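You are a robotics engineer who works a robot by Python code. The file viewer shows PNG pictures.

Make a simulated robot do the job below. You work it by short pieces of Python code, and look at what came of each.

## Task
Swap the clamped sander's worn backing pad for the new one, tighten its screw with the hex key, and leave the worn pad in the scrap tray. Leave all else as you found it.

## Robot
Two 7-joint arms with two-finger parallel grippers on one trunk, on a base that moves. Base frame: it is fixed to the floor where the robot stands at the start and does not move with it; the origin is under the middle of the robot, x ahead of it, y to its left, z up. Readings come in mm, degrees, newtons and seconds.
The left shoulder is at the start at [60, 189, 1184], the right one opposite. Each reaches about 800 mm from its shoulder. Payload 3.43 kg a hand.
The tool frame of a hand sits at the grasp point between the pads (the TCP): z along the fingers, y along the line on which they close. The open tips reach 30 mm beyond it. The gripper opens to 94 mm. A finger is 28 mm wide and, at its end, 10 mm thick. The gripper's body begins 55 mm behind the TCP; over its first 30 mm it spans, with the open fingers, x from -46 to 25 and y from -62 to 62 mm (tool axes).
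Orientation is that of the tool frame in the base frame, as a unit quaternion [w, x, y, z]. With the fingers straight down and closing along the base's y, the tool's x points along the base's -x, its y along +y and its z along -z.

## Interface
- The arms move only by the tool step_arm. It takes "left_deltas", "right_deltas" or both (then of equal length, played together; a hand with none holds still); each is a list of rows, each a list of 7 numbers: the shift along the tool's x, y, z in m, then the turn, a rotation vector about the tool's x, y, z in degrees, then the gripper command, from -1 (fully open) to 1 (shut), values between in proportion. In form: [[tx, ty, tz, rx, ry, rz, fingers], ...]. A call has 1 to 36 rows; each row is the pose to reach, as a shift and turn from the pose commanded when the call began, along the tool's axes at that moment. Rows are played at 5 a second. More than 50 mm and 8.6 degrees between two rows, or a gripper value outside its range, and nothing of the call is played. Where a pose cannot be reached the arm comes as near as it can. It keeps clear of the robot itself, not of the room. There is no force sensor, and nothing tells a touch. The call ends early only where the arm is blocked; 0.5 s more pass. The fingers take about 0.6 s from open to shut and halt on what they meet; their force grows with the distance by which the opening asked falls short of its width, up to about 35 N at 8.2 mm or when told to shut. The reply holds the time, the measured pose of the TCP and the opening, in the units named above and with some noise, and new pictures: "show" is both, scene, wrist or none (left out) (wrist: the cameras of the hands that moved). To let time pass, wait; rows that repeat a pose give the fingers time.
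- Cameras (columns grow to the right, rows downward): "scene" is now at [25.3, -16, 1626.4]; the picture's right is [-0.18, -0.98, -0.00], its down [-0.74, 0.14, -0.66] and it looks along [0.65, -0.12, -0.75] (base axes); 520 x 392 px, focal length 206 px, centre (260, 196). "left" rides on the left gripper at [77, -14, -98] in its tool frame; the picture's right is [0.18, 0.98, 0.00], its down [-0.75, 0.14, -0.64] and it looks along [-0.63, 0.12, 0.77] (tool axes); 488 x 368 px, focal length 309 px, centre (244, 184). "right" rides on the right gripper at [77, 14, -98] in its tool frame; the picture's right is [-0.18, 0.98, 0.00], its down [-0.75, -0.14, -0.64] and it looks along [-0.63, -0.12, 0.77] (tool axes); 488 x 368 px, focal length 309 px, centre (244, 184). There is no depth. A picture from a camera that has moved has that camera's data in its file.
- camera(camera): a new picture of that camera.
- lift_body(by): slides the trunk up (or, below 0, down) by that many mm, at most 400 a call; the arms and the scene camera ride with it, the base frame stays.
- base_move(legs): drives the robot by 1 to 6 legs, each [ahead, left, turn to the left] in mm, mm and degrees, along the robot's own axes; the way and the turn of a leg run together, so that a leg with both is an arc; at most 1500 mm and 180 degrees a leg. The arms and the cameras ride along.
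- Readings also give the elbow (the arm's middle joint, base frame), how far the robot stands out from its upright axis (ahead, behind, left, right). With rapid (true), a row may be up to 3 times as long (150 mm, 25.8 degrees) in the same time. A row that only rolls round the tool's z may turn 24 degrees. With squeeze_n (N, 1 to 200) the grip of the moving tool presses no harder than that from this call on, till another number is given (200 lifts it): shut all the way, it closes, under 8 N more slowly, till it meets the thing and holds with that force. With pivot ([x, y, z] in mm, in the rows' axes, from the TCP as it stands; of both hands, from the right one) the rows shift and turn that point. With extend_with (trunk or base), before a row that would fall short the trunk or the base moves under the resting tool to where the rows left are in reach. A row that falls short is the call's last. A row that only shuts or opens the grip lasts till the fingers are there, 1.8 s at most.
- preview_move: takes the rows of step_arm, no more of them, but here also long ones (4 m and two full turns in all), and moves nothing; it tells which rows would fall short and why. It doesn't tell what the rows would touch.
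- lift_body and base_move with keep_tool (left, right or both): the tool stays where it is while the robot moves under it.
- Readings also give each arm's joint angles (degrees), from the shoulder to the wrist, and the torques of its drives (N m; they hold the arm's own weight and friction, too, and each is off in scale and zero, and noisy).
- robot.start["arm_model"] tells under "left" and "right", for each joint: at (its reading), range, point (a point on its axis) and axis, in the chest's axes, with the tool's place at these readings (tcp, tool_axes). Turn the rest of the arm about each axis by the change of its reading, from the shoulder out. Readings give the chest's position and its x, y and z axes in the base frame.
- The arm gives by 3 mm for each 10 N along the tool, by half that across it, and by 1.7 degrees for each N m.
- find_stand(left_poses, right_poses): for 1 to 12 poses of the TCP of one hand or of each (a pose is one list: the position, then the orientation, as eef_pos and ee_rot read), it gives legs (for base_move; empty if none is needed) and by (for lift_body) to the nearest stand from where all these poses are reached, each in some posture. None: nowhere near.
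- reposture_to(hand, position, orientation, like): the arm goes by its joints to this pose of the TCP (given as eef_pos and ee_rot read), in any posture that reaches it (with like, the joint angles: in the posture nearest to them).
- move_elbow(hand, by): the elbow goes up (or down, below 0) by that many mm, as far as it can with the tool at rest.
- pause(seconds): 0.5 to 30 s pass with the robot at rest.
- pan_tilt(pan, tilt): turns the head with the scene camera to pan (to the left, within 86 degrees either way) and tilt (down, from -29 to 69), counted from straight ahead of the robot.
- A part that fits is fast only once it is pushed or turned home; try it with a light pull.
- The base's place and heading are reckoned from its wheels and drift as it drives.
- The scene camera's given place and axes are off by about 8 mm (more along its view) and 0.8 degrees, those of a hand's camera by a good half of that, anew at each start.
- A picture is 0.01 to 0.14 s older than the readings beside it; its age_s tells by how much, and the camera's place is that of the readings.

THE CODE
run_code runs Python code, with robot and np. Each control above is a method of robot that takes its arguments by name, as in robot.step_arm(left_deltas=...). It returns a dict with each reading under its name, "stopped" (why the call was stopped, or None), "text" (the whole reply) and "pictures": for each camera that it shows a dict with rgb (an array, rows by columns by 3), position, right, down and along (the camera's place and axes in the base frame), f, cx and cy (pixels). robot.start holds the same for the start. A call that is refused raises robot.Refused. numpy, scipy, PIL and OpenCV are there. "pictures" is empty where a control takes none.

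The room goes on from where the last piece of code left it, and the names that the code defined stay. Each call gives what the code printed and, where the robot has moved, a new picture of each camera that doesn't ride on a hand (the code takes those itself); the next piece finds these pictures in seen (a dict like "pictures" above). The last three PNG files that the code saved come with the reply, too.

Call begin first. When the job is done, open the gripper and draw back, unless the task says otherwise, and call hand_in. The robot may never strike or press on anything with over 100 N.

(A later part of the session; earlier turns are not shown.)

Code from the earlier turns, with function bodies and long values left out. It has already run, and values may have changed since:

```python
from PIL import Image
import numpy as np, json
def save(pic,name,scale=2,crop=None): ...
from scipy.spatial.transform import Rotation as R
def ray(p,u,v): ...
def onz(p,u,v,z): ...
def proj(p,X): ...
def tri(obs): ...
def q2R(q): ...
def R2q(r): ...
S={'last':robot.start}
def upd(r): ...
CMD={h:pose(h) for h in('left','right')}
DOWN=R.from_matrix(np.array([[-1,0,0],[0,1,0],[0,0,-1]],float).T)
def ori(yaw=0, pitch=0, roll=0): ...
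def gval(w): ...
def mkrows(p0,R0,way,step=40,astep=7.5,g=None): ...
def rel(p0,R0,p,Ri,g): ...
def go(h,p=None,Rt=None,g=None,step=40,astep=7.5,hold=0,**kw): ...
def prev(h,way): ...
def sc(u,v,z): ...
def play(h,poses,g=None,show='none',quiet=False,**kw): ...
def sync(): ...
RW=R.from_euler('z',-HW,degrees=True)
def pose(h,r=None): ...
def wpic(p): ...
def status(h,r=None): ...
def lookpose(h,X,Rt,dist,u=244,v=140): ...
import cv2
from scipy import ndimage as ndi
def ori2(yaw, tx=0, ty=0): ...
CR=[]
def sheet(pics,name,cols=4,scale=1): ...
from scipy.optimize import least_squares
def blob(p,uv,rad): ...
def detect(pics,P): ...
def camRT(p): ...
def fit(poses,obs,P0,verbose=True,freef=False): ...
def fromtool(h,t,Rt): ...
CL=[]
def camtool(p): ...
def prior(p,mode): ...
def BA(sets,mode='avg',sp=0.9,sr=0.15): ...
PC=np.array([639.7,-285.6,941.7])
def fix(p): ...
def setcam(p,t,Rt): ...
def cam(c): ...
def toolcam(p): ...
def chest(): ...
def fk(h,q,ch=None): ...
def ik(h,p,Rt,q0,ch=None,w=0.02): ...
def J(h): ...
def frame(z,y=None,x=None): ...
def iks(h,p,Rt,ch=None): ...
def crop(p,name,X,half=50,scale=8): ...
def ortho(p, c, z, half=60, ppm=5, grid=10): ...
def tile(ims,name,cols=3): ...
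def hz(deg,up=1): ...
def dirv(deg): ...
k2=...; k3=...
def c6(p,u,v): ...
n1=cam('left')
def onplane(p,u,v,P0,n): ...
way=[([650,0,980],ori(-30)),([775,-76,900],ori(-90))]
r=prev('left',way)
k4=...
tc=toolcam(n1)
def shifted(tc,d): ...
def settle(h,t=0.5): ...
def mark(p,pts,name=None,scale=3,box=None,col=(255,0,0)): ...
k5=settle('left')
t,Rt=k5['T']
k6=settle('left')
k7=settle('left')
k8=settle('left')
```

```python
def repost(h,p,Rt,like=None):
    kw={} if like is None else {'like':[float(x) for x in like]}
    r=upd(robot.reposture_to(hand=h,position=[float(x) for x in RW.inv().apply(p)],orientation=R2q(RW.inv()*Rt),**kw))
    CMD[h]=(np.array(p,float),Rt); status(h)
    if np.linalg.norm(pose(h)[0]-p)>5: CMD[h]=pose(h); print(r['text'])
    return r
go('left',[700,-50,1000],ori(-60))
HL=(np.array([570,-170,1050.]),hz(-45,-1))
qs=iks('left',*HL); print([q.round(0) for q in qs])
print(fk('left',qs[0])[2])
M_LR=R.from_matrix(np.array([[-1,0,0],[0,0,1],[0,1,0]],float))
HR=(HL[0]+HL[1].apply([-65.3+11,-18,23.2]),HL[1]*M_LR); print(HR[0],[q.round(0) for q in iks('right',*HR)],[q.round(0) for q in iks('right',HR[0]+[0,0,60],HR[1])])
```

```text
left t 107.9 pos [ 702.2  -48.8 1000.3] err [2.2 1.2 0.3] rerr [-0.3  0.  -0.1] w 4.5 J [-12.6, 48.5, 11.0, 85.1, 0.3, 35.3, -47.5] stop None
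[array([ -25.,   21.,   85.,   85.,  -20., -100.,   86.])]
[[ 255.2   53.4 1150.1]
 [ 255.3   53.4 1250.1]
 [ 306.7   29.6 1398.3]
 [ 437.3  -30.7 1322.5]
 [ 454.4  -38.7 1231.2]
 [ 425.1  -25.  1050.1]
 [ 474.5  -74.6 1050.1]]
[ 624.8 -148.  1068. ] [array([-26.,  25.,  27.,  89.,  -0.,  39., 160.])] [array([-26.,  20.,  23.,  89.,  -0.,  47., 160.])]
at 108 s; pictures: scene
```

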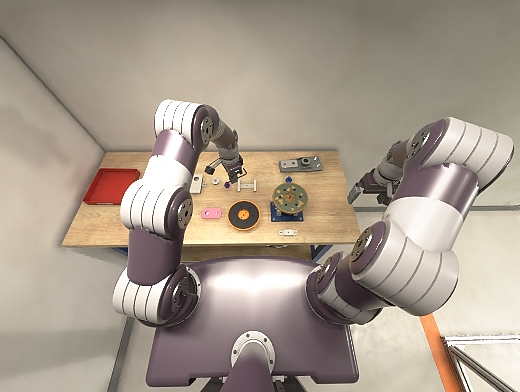

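```python
HL=(np.array([600,-170,1050.]),hz(-40,-1))
qs=iks('left',*HL); print([q.round(0) for q in qs])
repost('left',*HL,like=qs[0])
HR=(HL[0]+HL[1].apply([-65.3+11,-18,23.2]),HL[1]*M_LR); print(HR[0],[q.round(0) for q in iks('right',*HR)])
way=[([620,-380,1100],ori(-60)),([640,-290,1110],HR[1])]
r=prev('right',way)
if 'every row' in r['text']:
    for w in way: go('right',*w)
    h1=settle('right'); h1l=cam('left'); tile([mark(h1,[],None,2),mark(h1l,[],None,2)],'h.png',2)
```

```text
[array([-26.,  23.,  81.,  83., -14., -97.,  88.])]
Traceback (most recent call last):
  File "code34", line 4, in <module>
    repost('left',*HL,like=qs[0])
    ~~~~~~^^^^^^^^^^^^^^^^^^^^^^^
  File "code33", line 4, in repost
    r=upd(robot.reposture_to(hand=h,position=[float(x) for x in RW.inv().apply(p)],orientation=R2q(RW.inv()*Rt),**kw))
          ~~~~~~~~~~~~~~~~~~^^^^^^^^^^^^^^^^^^^^^^^^^^^^^^^^^^^^^^^^^^^^^^^^^^^^^^^^^^^^^^^^^^^^^^^^^^^^^^^^^^^^^^^^^
Refused: it found no way there; nothing moved
at 108 s; pictures: scene
```

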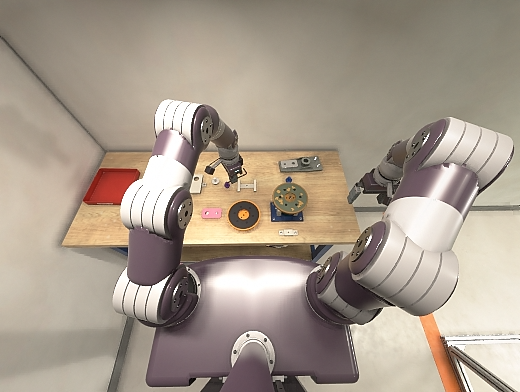

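```python
def shoulder(h): return fk(h,J(h))[2][1]
def azim(h,p):
    s=shoulder(h); return np.degrees(np.arctan2(p[1]-s[1],p[0]-s[0]))
def inplane(az,pitch,roll):
    return R.from_euler('z',az,degrees=True)*R.from_euler('y',-pitch,degrees=True)*R.from_euler('z',roll,degrees=True)*DOWN
p=np.array([710,-70,1040.]); az=azim('left',p); print(az)
way=[(p,inplane(az,0,20)),(p,inplane(az,0,90)),(p,inplane(az,45,90)),(p+[0,0,10],inplane(az,90,90)),HL]
r=prev('left',way)
if 'every row' in r['text']:
    for w in way:
        go('left',*w)
        if S['fail']: break
```

```text
-15.184792683554912
every row is in reach
left t 110.5 pos [ 710.2  -69.  1040.5] err [0.2 1.  0.5] rerr [ 0.1 -0.  -0.1] w 4.5 J [-15.1, 45.7, 9.1, 83.2, -0.1, 42.1, 20.0] stop None
left t 113.0 pos [ 709.8  -69.  1041.3] err [-0.2  1.   1.3] rerr [-0.  -0.2 -0.1] w 4.5 J [-15.0, 45.2, 10.1, 82.8, 0.1, 41.8, 90.1] stop None
left t 114.7 pos [ 709.3  -69.  1041. ] err [-0.7  1.   1. ] rerr [-0.1 -0.1 -0.3] w 4.5 J [-15.0, 29.9, 30.2, 107.9, -0.1, -33.4, 90.2] stop None
left t 116.3 pos [ 708.7  -70.7 1049.7] err [-1.3 -0.7 -0.3] rerr [ 0.1  0.2 -0.1] w 4.5 J [-15.0, 45.0, 48.7, 94.4, -0.1, -98.2, 90.0] stop None
left t 117.6 pos [ 600.3 -172.  1051.7] err [ 0.3 -2.   1.7] rerr [-0.1  0.2 -0.1] w 4.5 J [-26.4, 41.7, 55.5, 100.5, -14.1, -107.2, 85.9] stop None
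at 118 s; pictures: scene
```

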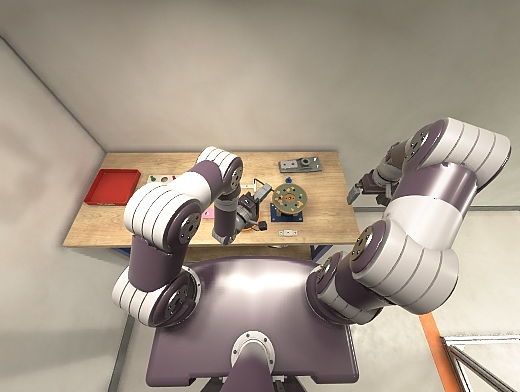

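```python
HR=(HL[0]+HL[1].apply([-65.3+11,-18,23.2]),HL[1]*M_LR); print(HR[0],[q.round(0) for q in iks('right',*HR)])
way=[([620,-400,1100],ori(-60)),([650,-300,1115],HR[1]),(HR[0]+[0,0,50],HR[1])]
r=prev('right',way)
if 'every row' in r['text']:
    for w in way[:2]: go('right',*w)
    h1=settle('right'); h1l=cam('left'); tile([mark(h1,[],None,2),mark(h1l,[],None,2)],'h.png',2)
```

```text
[ 652.7 -143.3 1068. ] [array([-25.,  31.,  25.,  83.,  -0.,  42., 154.])]
every row is in reach
right t 120.2 pos [ 619.9 -398.4 1097.8] err [-0.1  1.6 -2.2] rerr [-0.2 -0.   0.2] w 93.9 J [11.2, 3.9, 51.2, 81.5, -0.3, 43.1, 48.5] stop None
right t 123.0 pos [ 649.8 -299.6 1115.8] err [-0.2  0.4  0.8] rerr [-0.   0.1 -0.3] w 93.9 J [-3.9, 7.9, 46.7, 77.5, -0.2, 47.9, 133.9] stop None
at 123 s; pictures: scene, h.png
```

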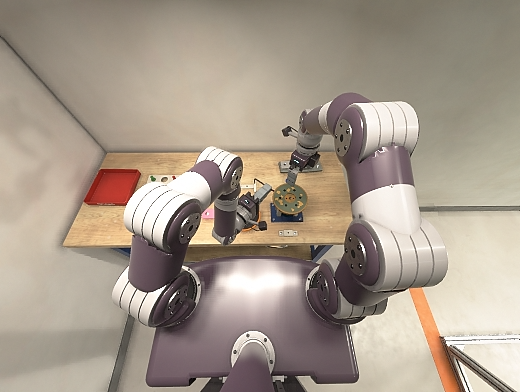

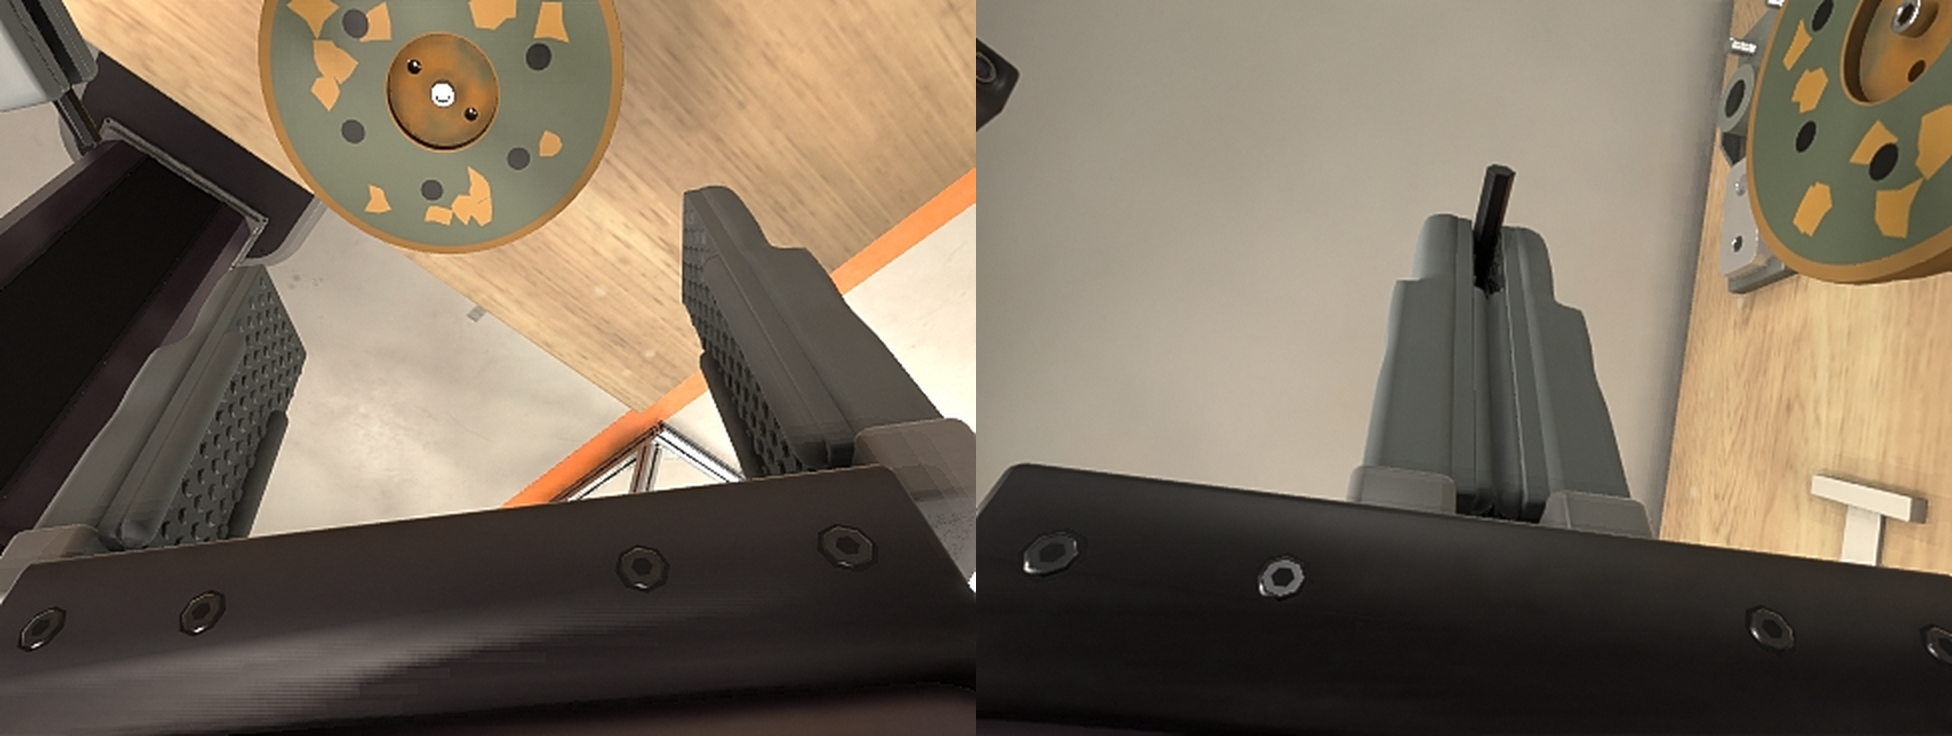

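```python
zL=HL[1].apply([0,0,1])
go('right',HR[0]+[0,0,45]+zL*60,HR[1],g=gval(50))
h2=settle('right')
go('right',HR[0]+[0,0,40],HR[1],step=20,g=gval(36))
h3=settle('right')
tl,Rl=cam('left')['T']
KL=np.array([[27.7,0,23.2],[-20,0,23.2],[-58,0,23.2],[-65.3,8,23.2],[-65.3,33.6,23.2]])
pts=[tl+Rl.apply(k) for k in KL]
tile([mark(h2,pts,None,3,(60,0,380,260)),mark(h3,pts,None,3,(60,0,380,260))],'h.png',2)
```

```text
right t 124.8 pos [ 695.8 -178.6 1113.2] err [-2.9  3.3  0.2] rerr [-0.3  0.1 -0.1] w 50.4 J [-18.4, 24.4, 38.0, 62.1, -0.2, 55.7, 148.4] stop None
right t 126.7 pos [ 651.  -141.  1109.1] err [-1.6  2.4  1.1] rerr [-0.2  0.3 -0.1] w 36.5 J [-24.8, 17.9, 41.8, 69.0, -0.1, 51.5, 154.7] stop None
at 127 s; pictures: scene, h.png
```

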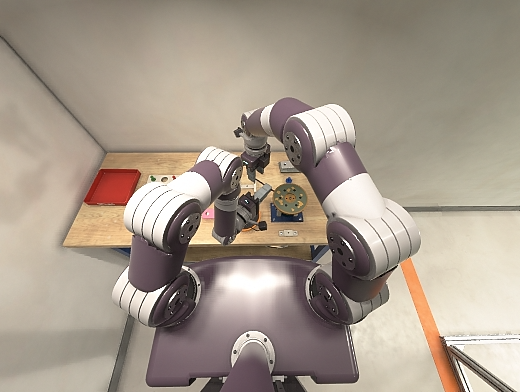

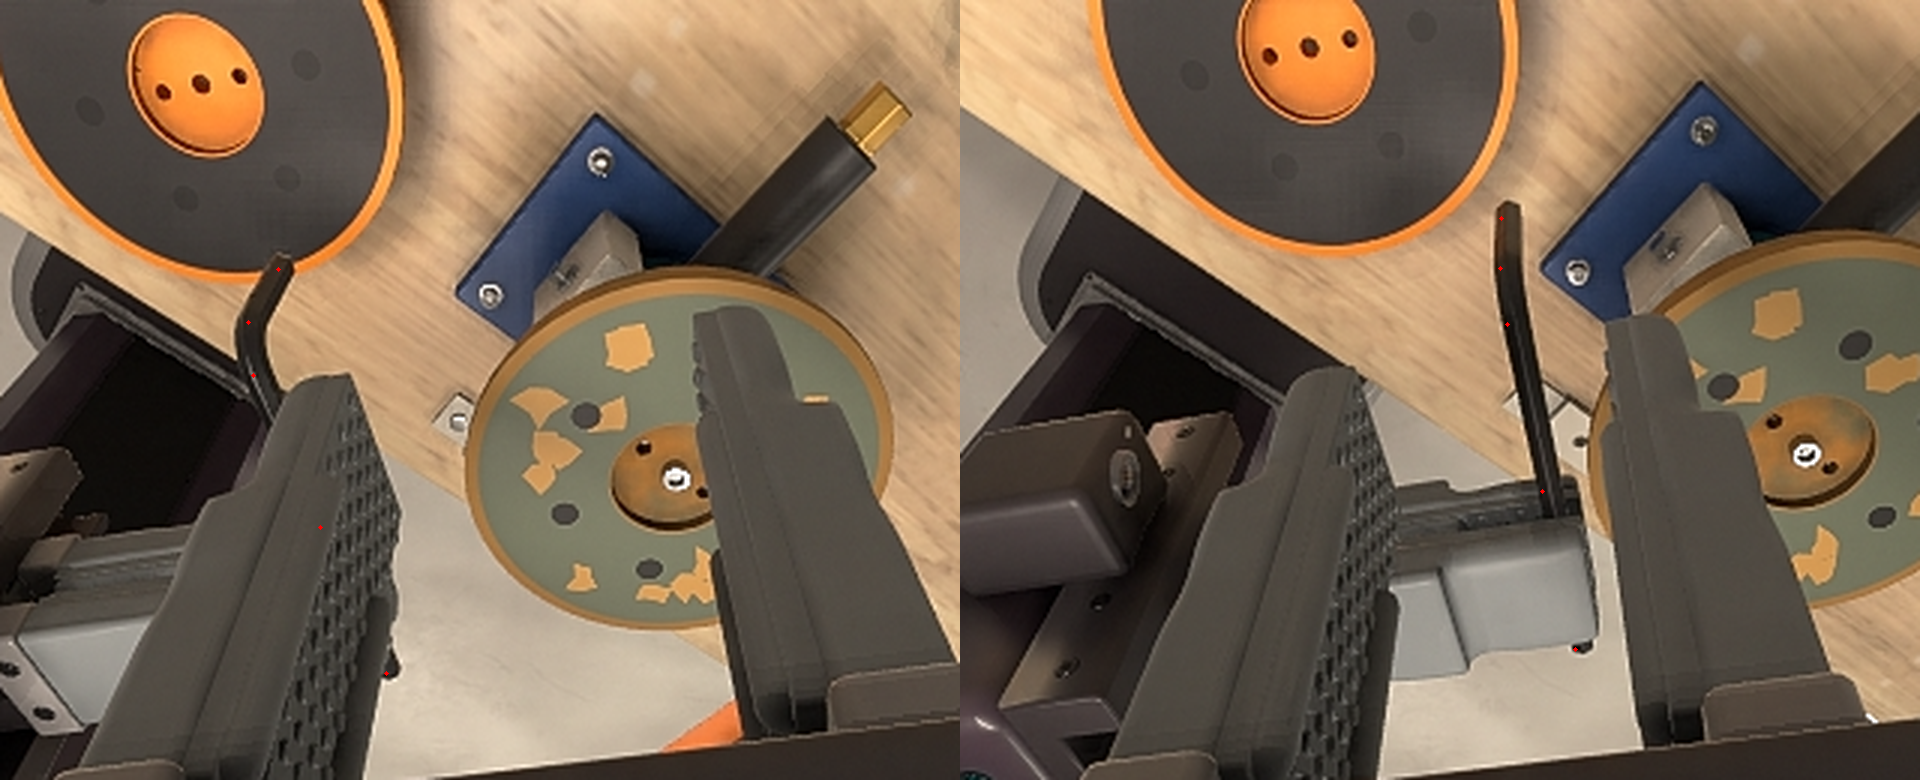

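```python
tip,e=tri([(h2,60+283/3,262/3),(h3,60+548/3,210/3)]); print(tip,e,pts[-1])
end,e=tri([(h2,60+391/3,672/3),(h3,60+621/3,647/3)]); print(end,e,pts[0])
t,Rt=h3['T']; print('tip in right',Rt.inv().apply(tip-t),'end',Rt.inv().apply(end-t))
want=np.array([11,0,51.6]); d=Rt.apply(Rt.inv().apply(tip-t)-want); print(d)
go('right',CMD['right'][0]+d,step=12,g=gval(22))
h4=settle('right'); h4l=cam('left')
t,Rt=h4['T']; print('tip in right',Rt.inv().apply(tip-t))
tile([mark(h4,[tip,t+Rt.apply(want)],None,3,(90,0,410,260)),mark(h4l,[],None,2)],'h.png',2)
```

```text
[ 661.6 -136.4 1018.1] [0.0, 0.0] [ 659.5 -136.3 1017.9]
[ 601.2 -208.1 1052. ] [0.1, 0.1] [ 599.8 -207.4 1051.9]
tip in right [11.2  3.5 90.9] end [-82.6   3.5  57.4]
[  2.7  -2.2 -39.3]
right t 128.5 pos [ 654.7 -143.1 1069.7] err [-0.6  2.5  1. ] rerr [-0.3  0.  -0.1] w 22.5 J [-24.4, 21.8, 43.9, 68.1, -0.2, 46.2, 154.5] stop None
tip in right [ 9.6 -0.7 51. ]
at 129 s; pictures: scene, h.png
```

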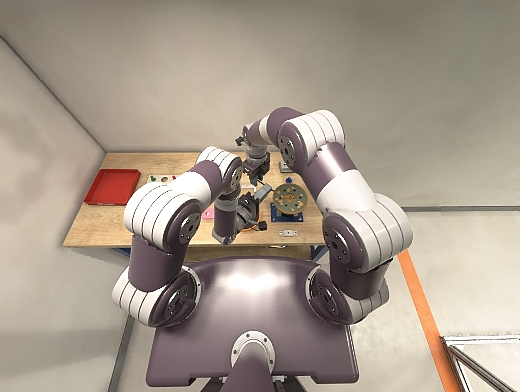

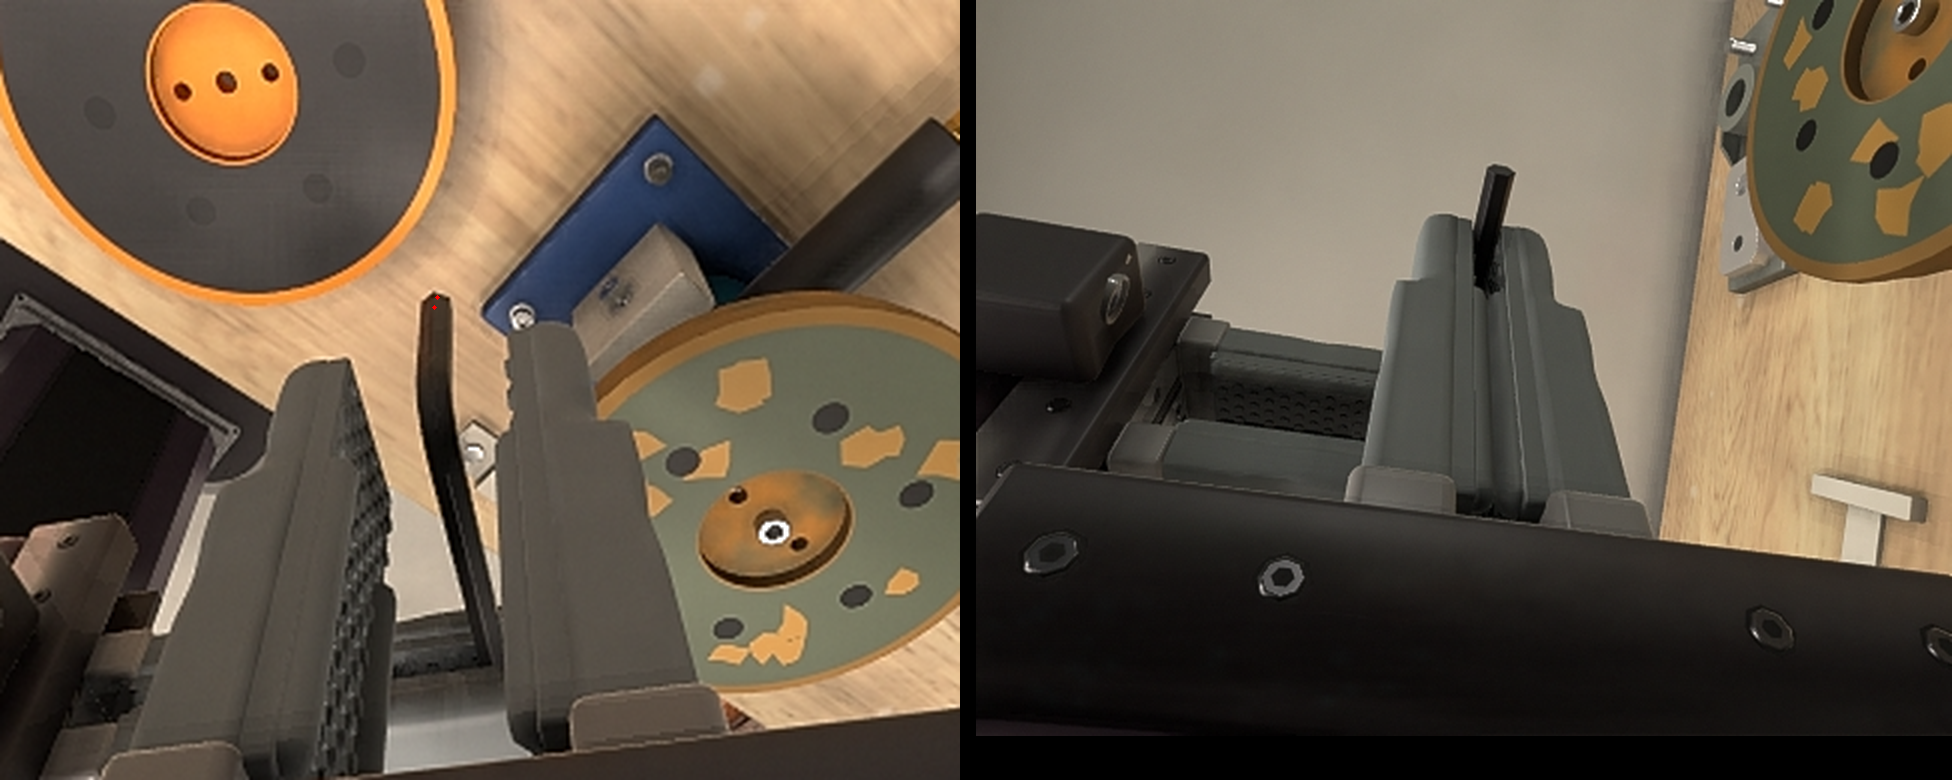

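```python
go('right',g=1.0,hold=3)
h5=settle('right'); HAND=(CMD['left'],CMD['right'],h5['T'],cam('left')['T'])
go('left',g=gval(30),hold=3)
go('left',CMD['left'][0]-zL*45,step=15)
h6=settle('right'); h6l=cam('left')
tile([mark(h5,[],None,3,(90,0,410,260)),mark(h6,[],None,3,(90,0,410,260)),mark(h6l,[],None,3,(90,60,410,320))],'h.png',2)
```

```text
right t 130.1 pos [ 654.9 -143.1 1069.9] err [-0.4  2.4  1.2] rerr [-0.2  0.2  0. ] w 4.3 J [-24.4, 21.8, 43.8, 68.1, -0.2, 46.3, 154.3] stop None
left t 132.6 pos [ 601.1 -171.6 1051. ] err [ 1.1 -1.6  1. ] rerr [-0.1 -0.4 -0.2] w 30.5 J [-26.6, 41.8, 55.6, 100.2, -14.0, -107.5, 85.7] stop None
left t 133.6 pos [ 565.9 -141.7 1051. ] err [ 0.4 -0.6  1. ] rerr [ 0. -0. -0.] w 30.5 J [-22.5, 31.1, 71.1, 98.7, -18.6, -110.1, 83.4] stop None
at 134 s; pictures: scene, h.png
```

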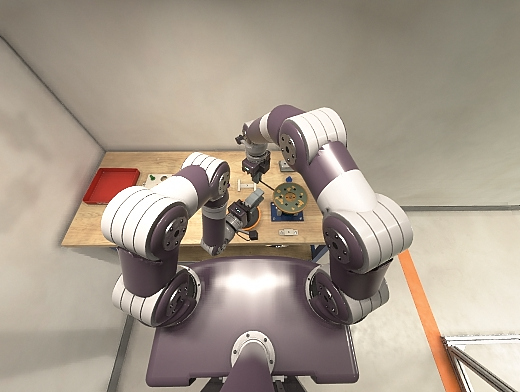

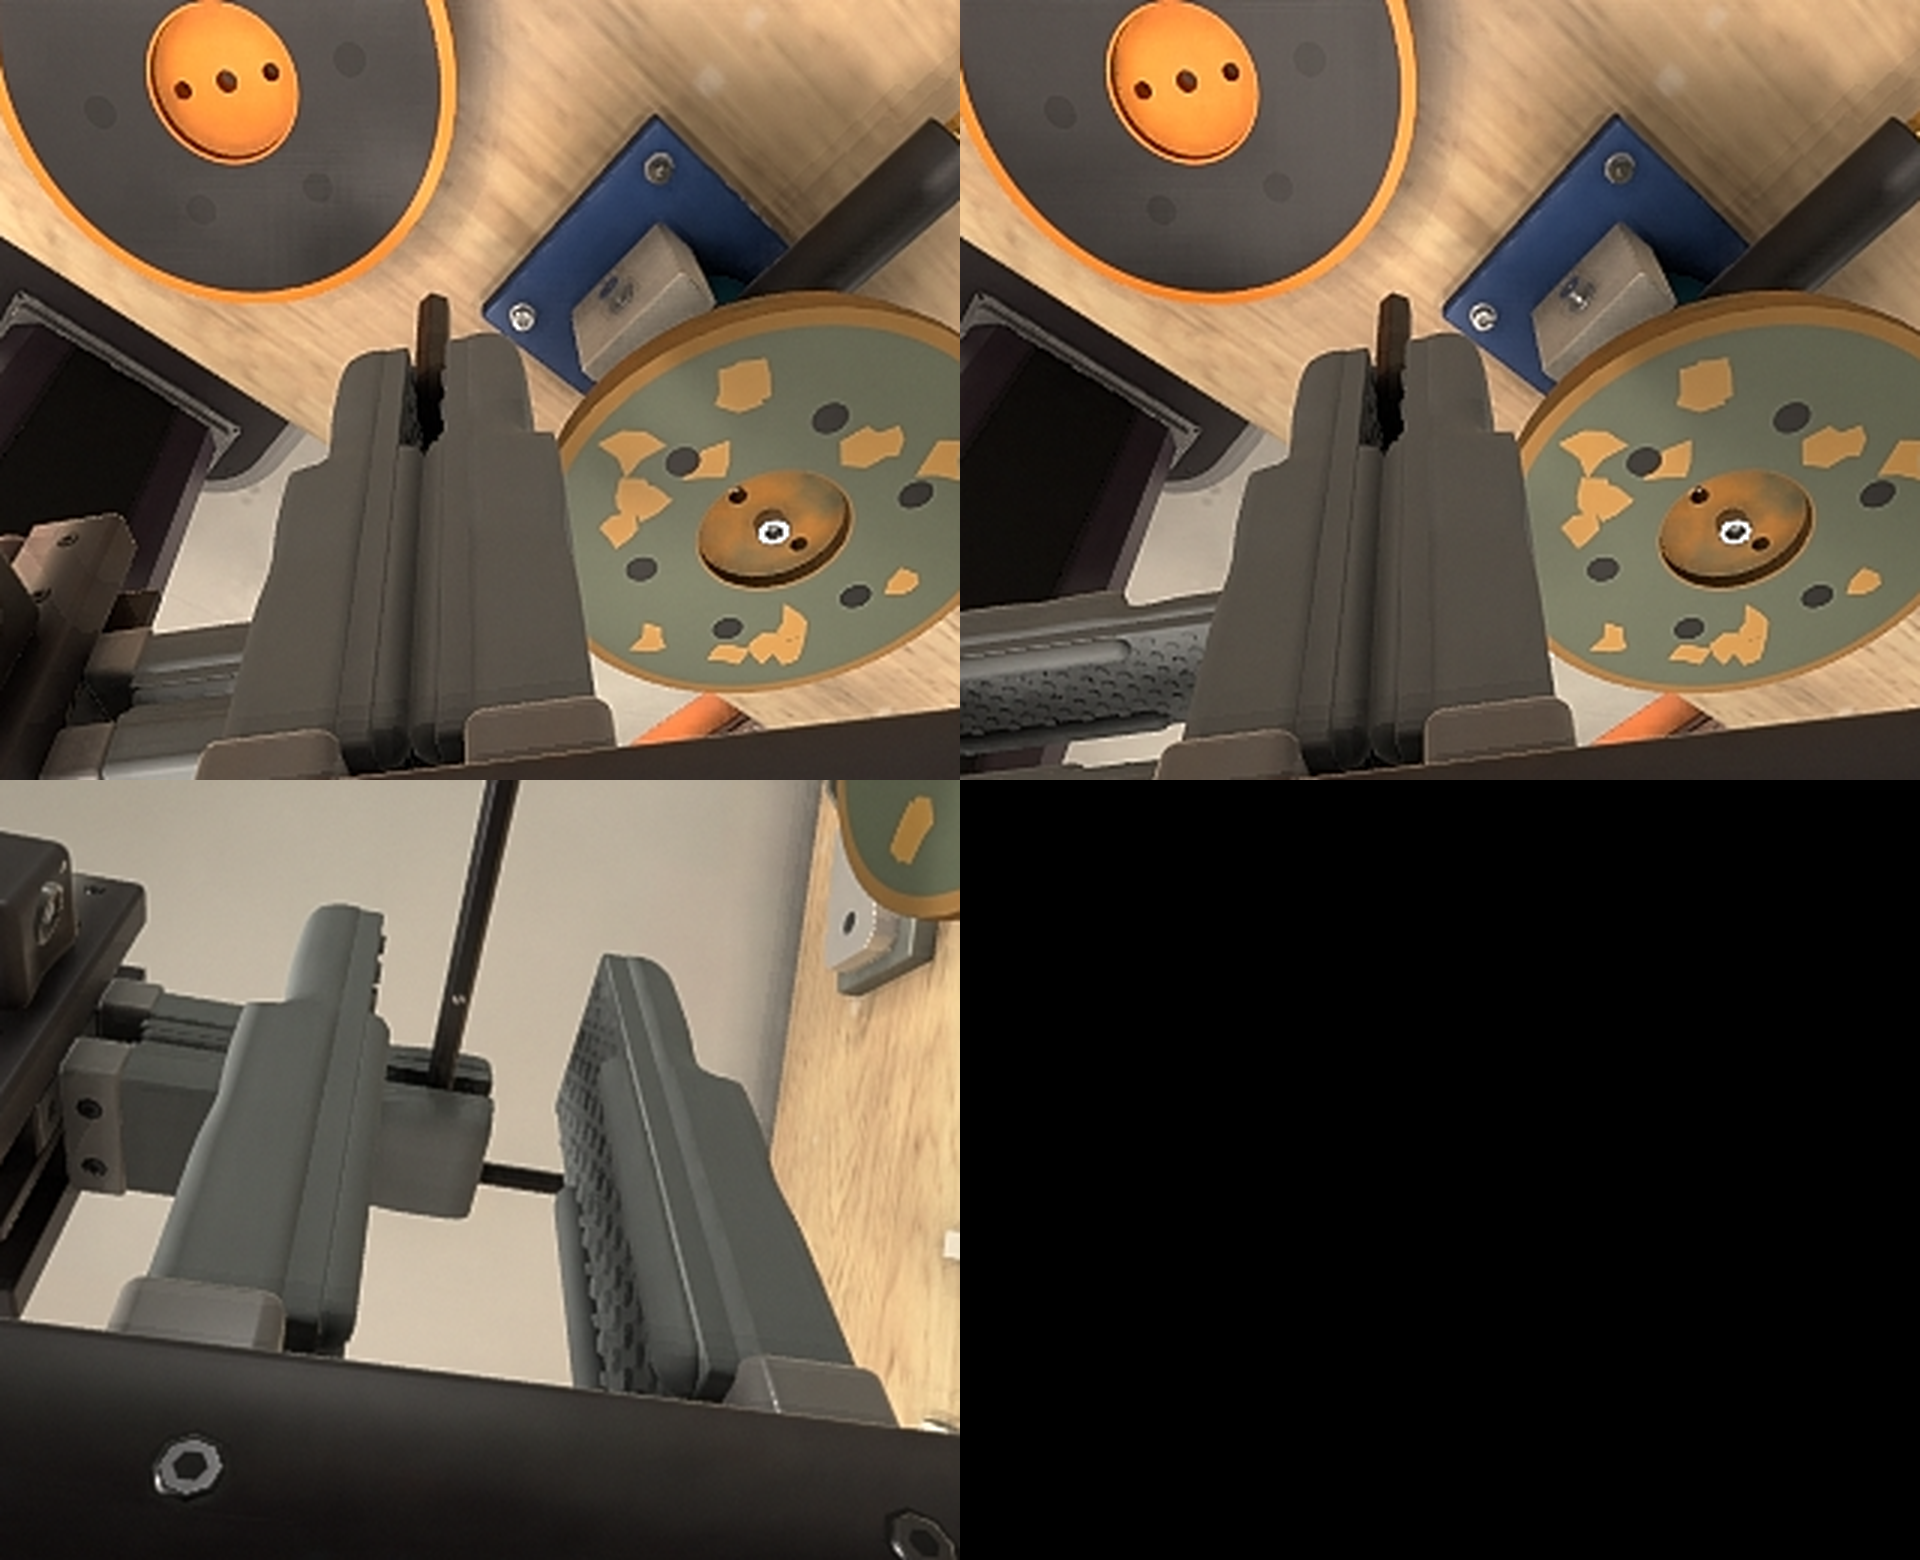

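```python
def padfit(p,C0=None,ang0=0.0,fixz=False,rad=42.4,show=False):
    C=np.array(PC if C0 is None else C0,float); x=np.r_[C,ang0]
    hol=lambda x:np.array([x[:3]+rad*dirv(a+x[3]) for a in(30,90,150,210,270,330)])
    for it in range(2):
        ob=detect([p],hol(x))
        ob=[o for o in ob if 0.25<o[3]<1.3]
        if len(ob)<3: return None
        for k in range(3):
            f=lambda x:np.r_[(proj(p,hol(x)[[o[1] for o in ob]])-np.array([o[2] for o in ob])).ravel(),(x[2]-C[2])*(5 if fixz else 0.1)]
            s=least_squares(f,x,loss='soft_l1',f_scale=0.3); e=np.linalg.norm(s.fun[:-1].reshape(-1,2),axis=1)
            if e.max()>0.7 and len(ob)>3: ob.pop(int(e.argmax()))
            else: break
        x=s.x
    if show: print('pad',x,'n',len(ob),'maxres',e.max().round(2))
    return x
for p in(h1,h2,h3,h4,h5,h6): padfit(p,show=True)
ims=[]
for p in CR+CL:
    x=padfit(p); ims.append(ortho(p,x[:2],x[2]-0.8,8,16,0))
tile(ims+[np.mean(ims,0).astype(np.uint8)],'o.png',7)
```

```text
pad [ 639.9 -286.3  940.6   -0.1] n 4 maxres 0.08
pad [ 639.  -286.6  941.7    0. ] n 3 maxres 0.07
pad [ 639.4 -286.6  941.    -0.1] n 4 maxres 0.02
pad [ 640.2 -286.4  941.5   -0.1] n 5 maxres 0.06
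pad [ 640.3 -286.5  941.4   -0. ] n 6 maxres 0.09
pad [ 640.3 -286.5  941.4   -0.1] n 6 maxres 0.06
at 134 s; pictures: o.png
```

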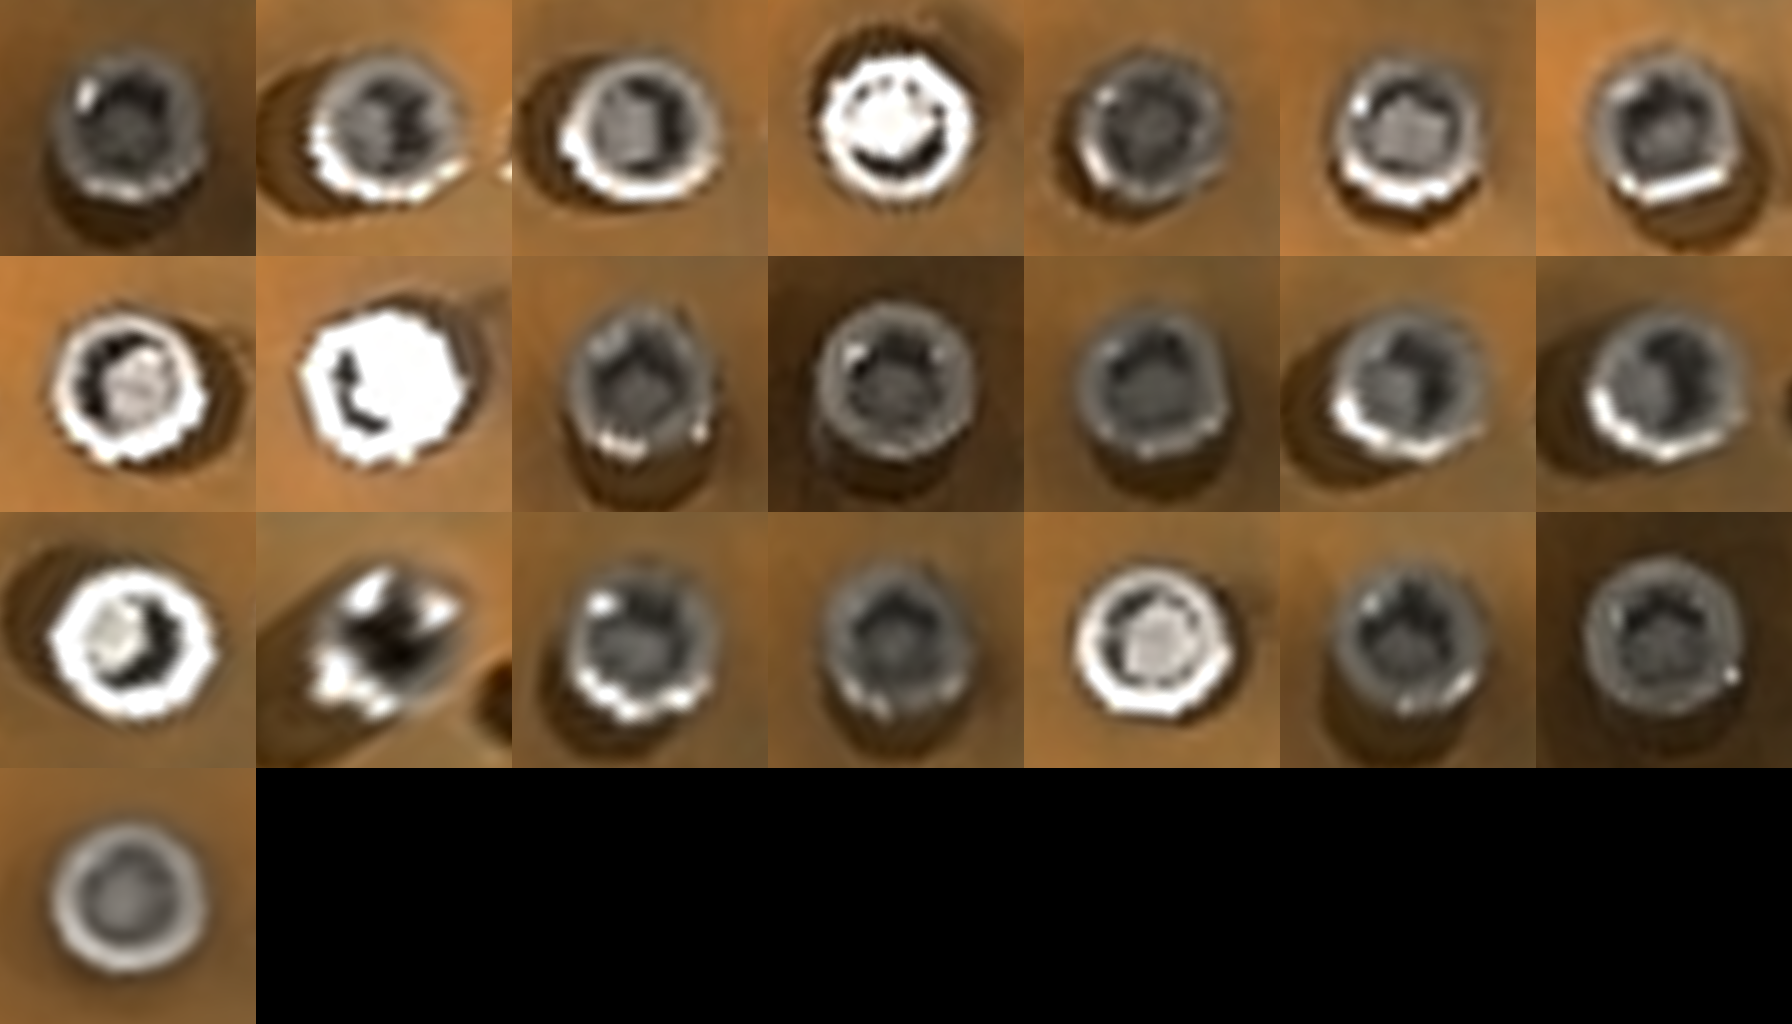

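```python
def hexang(im,ppm=16,rs=(2.3,2.6,2.9,3.2),c=(0,0)):
    g=im.astype(float).mean(2); n=g.shape[0]/2; th=np.radians(np.arange(0,360,3)); out=[]
    for r in rs:
        v=ndi.map_coordinates(g,[n-0.5-(r*np.cos(th)+c[0])*ppm,n-0.5-(r*np.sin(th)+c[1])*ppm],order=1)
        z=(-(v-v.mean())*np.exp(6j*th)).mean(); out.append(z)
    return out
av=np.mean(ims,0)
print([(round(abs(z),1),round(np.degrees(np.angle(z))/6,1)) for z in hexang(av)])
for im in ims:
    z=np.sum(hexang(im,rs=(2.6,2.9))); print(round(abs(z),1),round(np.degrees(np.angle(z))/6),end=' | ')
PC=np.array([640.0,-286.5,941.4])
A_H=-50
print()
way=[(PC-dirv(A_H)*150+[0,0,60],hz(A_H,-1)),(PC-dirv(A_H)*125+[0,0,-8],hz(A_H,-1)),(PC-dirv(A_H)*84+[0,0,-8],hz(A_H,-1))]
prev('left',way); print([w[0] for w in way])
prev('right',[([680,-260,1080],ori(-120))])
```

```text
[(np.float64(2.1), np.float64(5.3)), (np.float64(2.4), np.float64(5.5)), (np.float64(1.6), np.float64(8.5)), (np.float64(0.9), np.float64(18.7))]
7.8 19 | 11.9 11 | 8.6 -2 | 3.7 -6 | 3.2 2 | 4.3 -24 | 7.9 6 | 6.0 -8 | 12.3 -1 | 5.0 6 | 8.9 15 | 0.5 8 | 9.9 11 | 7.2 7 | 6.4 -17 | 5.9 17 | 15.9 13 | 3.8 4 | 5.4 -9 | 6.2 10 | 3.0 -5 | 
every row is in reach
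[array([ 543.6, -171.6, 1001.4]), array([ 559.7, -190.7,  933.4]), array([ 586. , -222.2,  933.4])]
every row is in reach
at 134 s; pictures: scene
```

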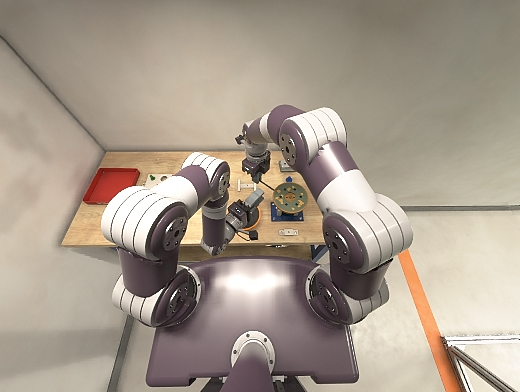

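```python
go('right',CMD['right'][0]+zL*70+[0,0,0],step=25); go('right',[680,-330,1070],ori(-60))
go('left',*way[0],g=gval(44)); go('left',*way[1],step=20)
g1=settle('left'); g1r=cam('right')
circ=lambda C,r,n=72:[np.array(C)+r*dirv(a) for a in np.linspace(0,360,n,endpoint=False)]
tile([mark(g1,circ(PC,75)+circ(PC-[0,0,16],73)+[PC],None,2),mark(g1r,[],None,2)],'h.png',2)
```

```text
right t 135.1 pos [ 707.4 -189.9 1067.6] err [-1.6  0.6 -1.1] rerr [-0.2  0.2 -0.1] w 4.3 J [-16.8, 29.8, 37.3, 61.6, -0.1, 51.3, 146.7] stop None
right t 137.5 pos [ 678.7 -327.  1070.5] err [-1.3  3.   0.5] rerr [0.  0.  0.2] w 4.3 J [0.3, 19.2, 42.6, 73.2, 0.2, 44.7, 59.1] stop None
left t 138.6 pos [ 543.4 -172.8 1000.6] err [-0.2 -1.3 -0.8] rerr [-0.5  0.1  0.1] w 44.3 J [-23.9, 36.7, 78.8, 82.9, -27.2, -106.8, 81.9] stop None
left t 140.0 pos [ 560.9 -193.1  934.6] err [ 1.3 -2.4  1.2] rerr [-0.1 -0.  -0.2] w 44.3 J [-27.0, 55.1, 74.0, 66.0, -23.7, -104.0, 83.9] stop None
at 141 s; pictures: scene, h.png
```

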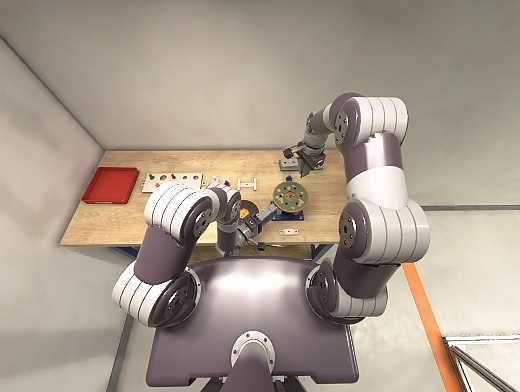

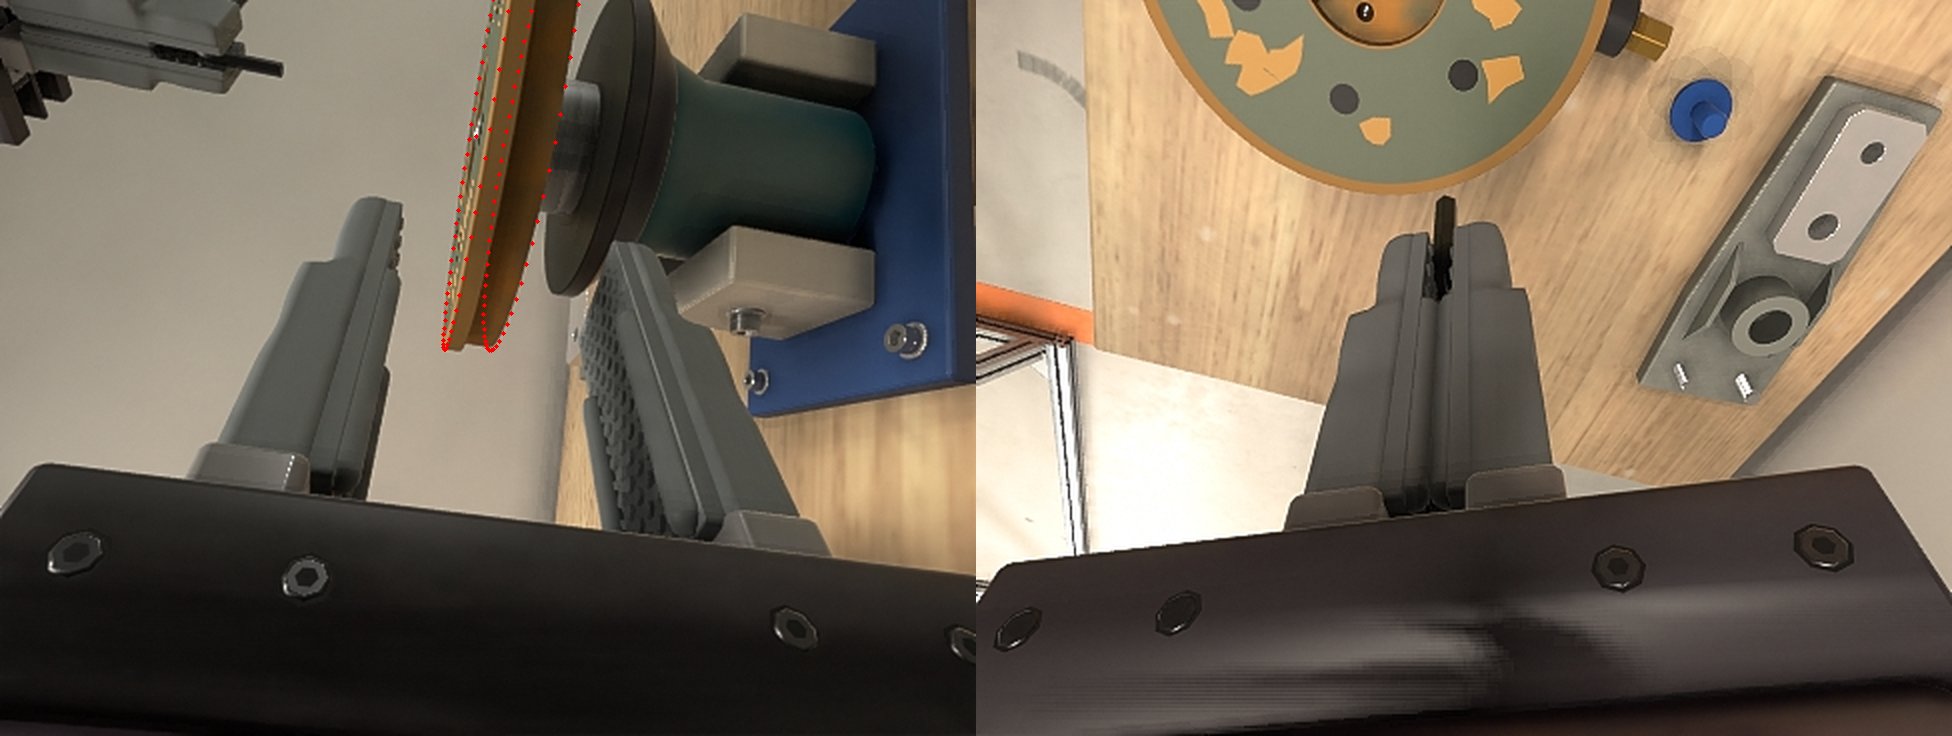

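```python
err=g1['T'][0]-CMD['left'][0]; print(err)
go('left',g=gval(34),hold=2)
go('left',way[2][0]-err*0.7,step=10)
g2=settle('left'); print(g2['T'][0]-way[2][0])
go('left',g=1.0,hold=4)
g3=settle('left'); print(g3['T'][0]-way[2][0], S['last']['left_joint torques'])
tile([mark(g2,circ(PC,75)+[PC],None,2),mark(g3,circ(PC,75)+[PC],None,2)],'h.png',2)
```

```text
[ 1.3 -2.7  1.9]
left t 141.5 pos [ 560.8 -190.8  934.6] err [ 1.2 -0.1  1.2] rerr [ 0.1  0.  -0.2] w 34.6 J [-26.8, 54.9, 74.0, 66.2, -23.8, -103.9, 83.9] stop None
left t 143.5 pos [ 586.6 -220.2  932.3] err [1.5 0.  0.2] rerr [ 0.1  0.  -0.2] w 34.6 J [-30.2, 56.7, 69.5, 63.0, -19.9, -98.7, 86.8] stop None
[ 0.7  1.9 -0.4]
left t 145.3 pos [ 587.1 -220.1  933.1] err [2.1 0.2 1. ] rerr [ 0.1  0.  -0.2] w 15.4 J [-30.0, 56.6, 69.6, 63.2, -20.1, -98.7, 86.8] stop None
[0.9 2.  0.1] [0.05, -11.73, -4.41, -0.6, -0.1, -1.22, 0.0]
at 146 s; pictures: scene, h.png
```

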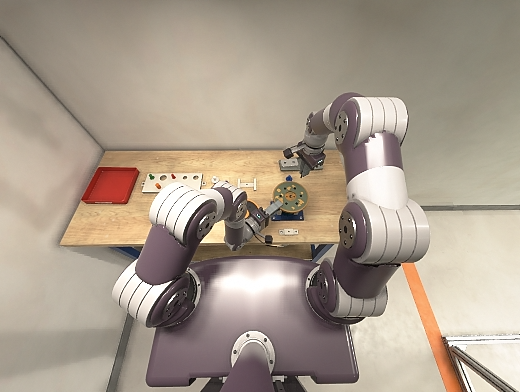

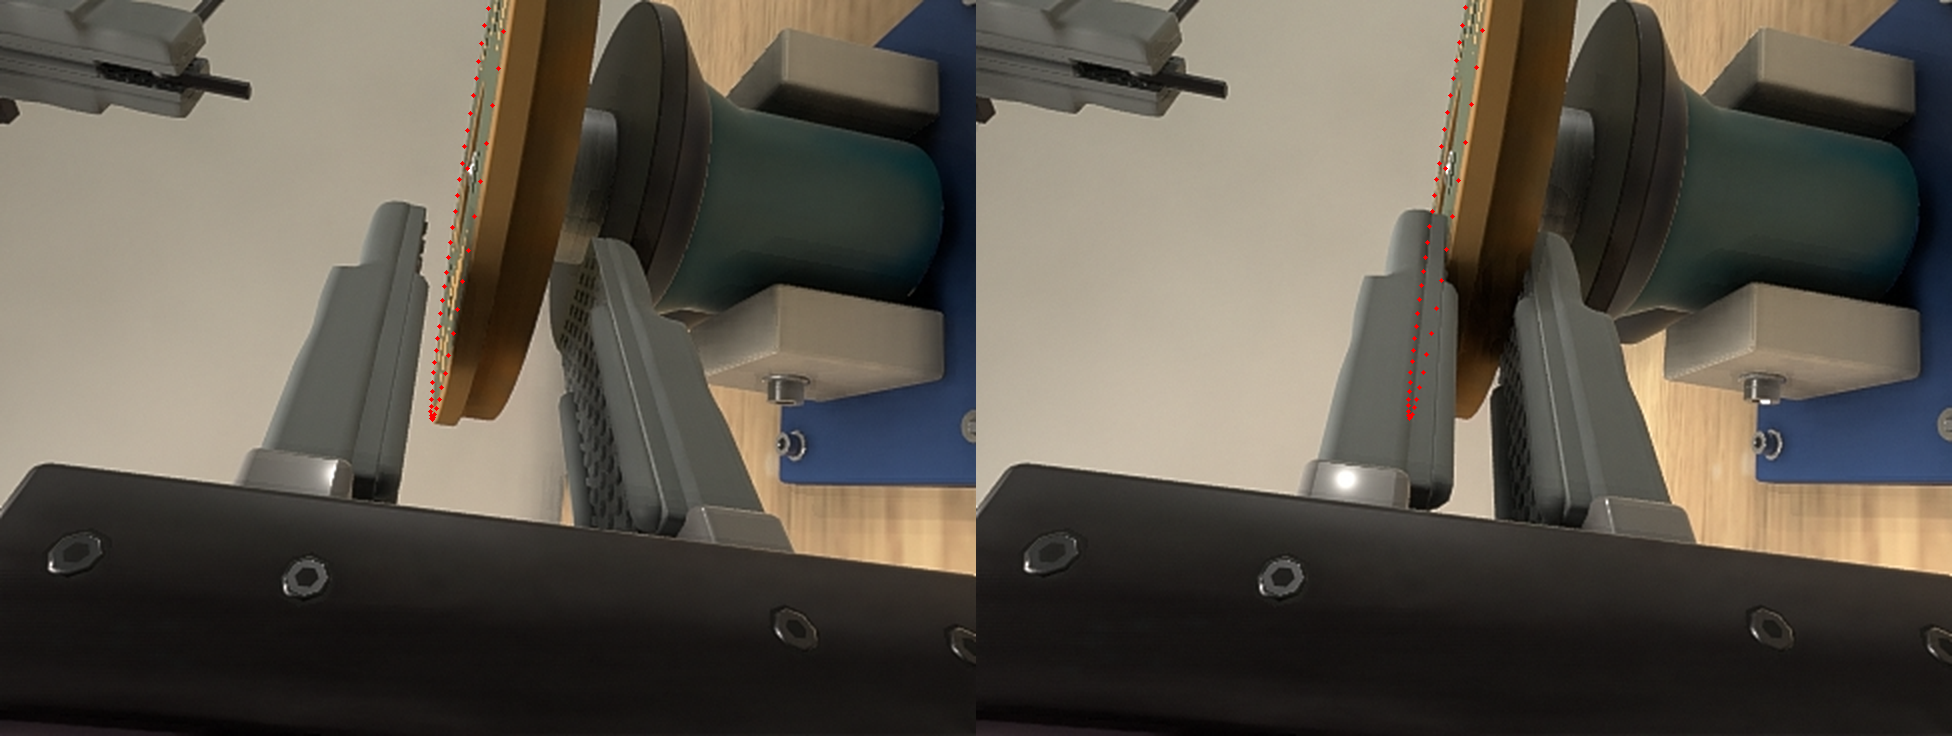

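```python
TIP=np.array([10.8,0,51.3])
def keypose(X,yaw): Rt=ori(yaw); return np.array(X,float)-Rt.apply(TIP),Rt
HEAD=PC-[0,0,0.8]
go('right',*keypose(HEAD+[0,0,60],-115)); go('right',*keypose(HEAD+[0,0,20],-115),step=15)
def both(t=0.5):
    upd(robot.pause(seconds=t)); return cam('right'),cam('left')
def zoom(p,X,half=30,scale=14,pts=(),col=(255,0,0)):
    uv=proj(p,X); u0,v0=int(round(uv[0]-half)),int(round(uv[1]-half)); v0=max(v0,0);u0=max(u0,0)
    return mark(p,pts,None,scale,(u0,v0,u0+2*half,v0+2*half),col),(u0,v0)
pr_,pl_=both(); t,Rt=pr_['T']; tp=t+Rt.apply(TIP)
x=padfit(pr_,show=True)
a,oa=zoom(pr_,(tp+HEAD)/2,pts=[tp,x[:3]-[0,0,.8]]); b,ob=zoom(pl_,(tp+HEAD)/2,pts=[tp,HEAD]); print(oa,ob,tp)
tile([a,b,mark(pr_,[],None,1.7),mark(pl_,[],None,1.7)],'h.png',2)
```

```text
right t 147.9 pos [ 635.3 -295.1 1052.5] err [-0.2  1.2  0.6] rerr [-0.2 -0.1  0.1] w 4.3 J [-4.6, 14.3, 42.2, 86.4, -0.4, 36.9, 119.6] stop None
right t 148.8 pos [ 633.4 -296.  1011.8] err [-2.1  0.2 -0.1] rerr [-0.2  0.1  0.3] w 4.3 J [-4.6, 18.9, 44.8, 84.8, -0.5, 31.3, 119.5] stop None
pad [ 639.7 -285.9  941.8   -0. ] n 3 maxres 0.23
(206, 61) (189, 51) [ 639.7 -286.8  960.7]
at 149 s; pictures: scene, h.png
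```

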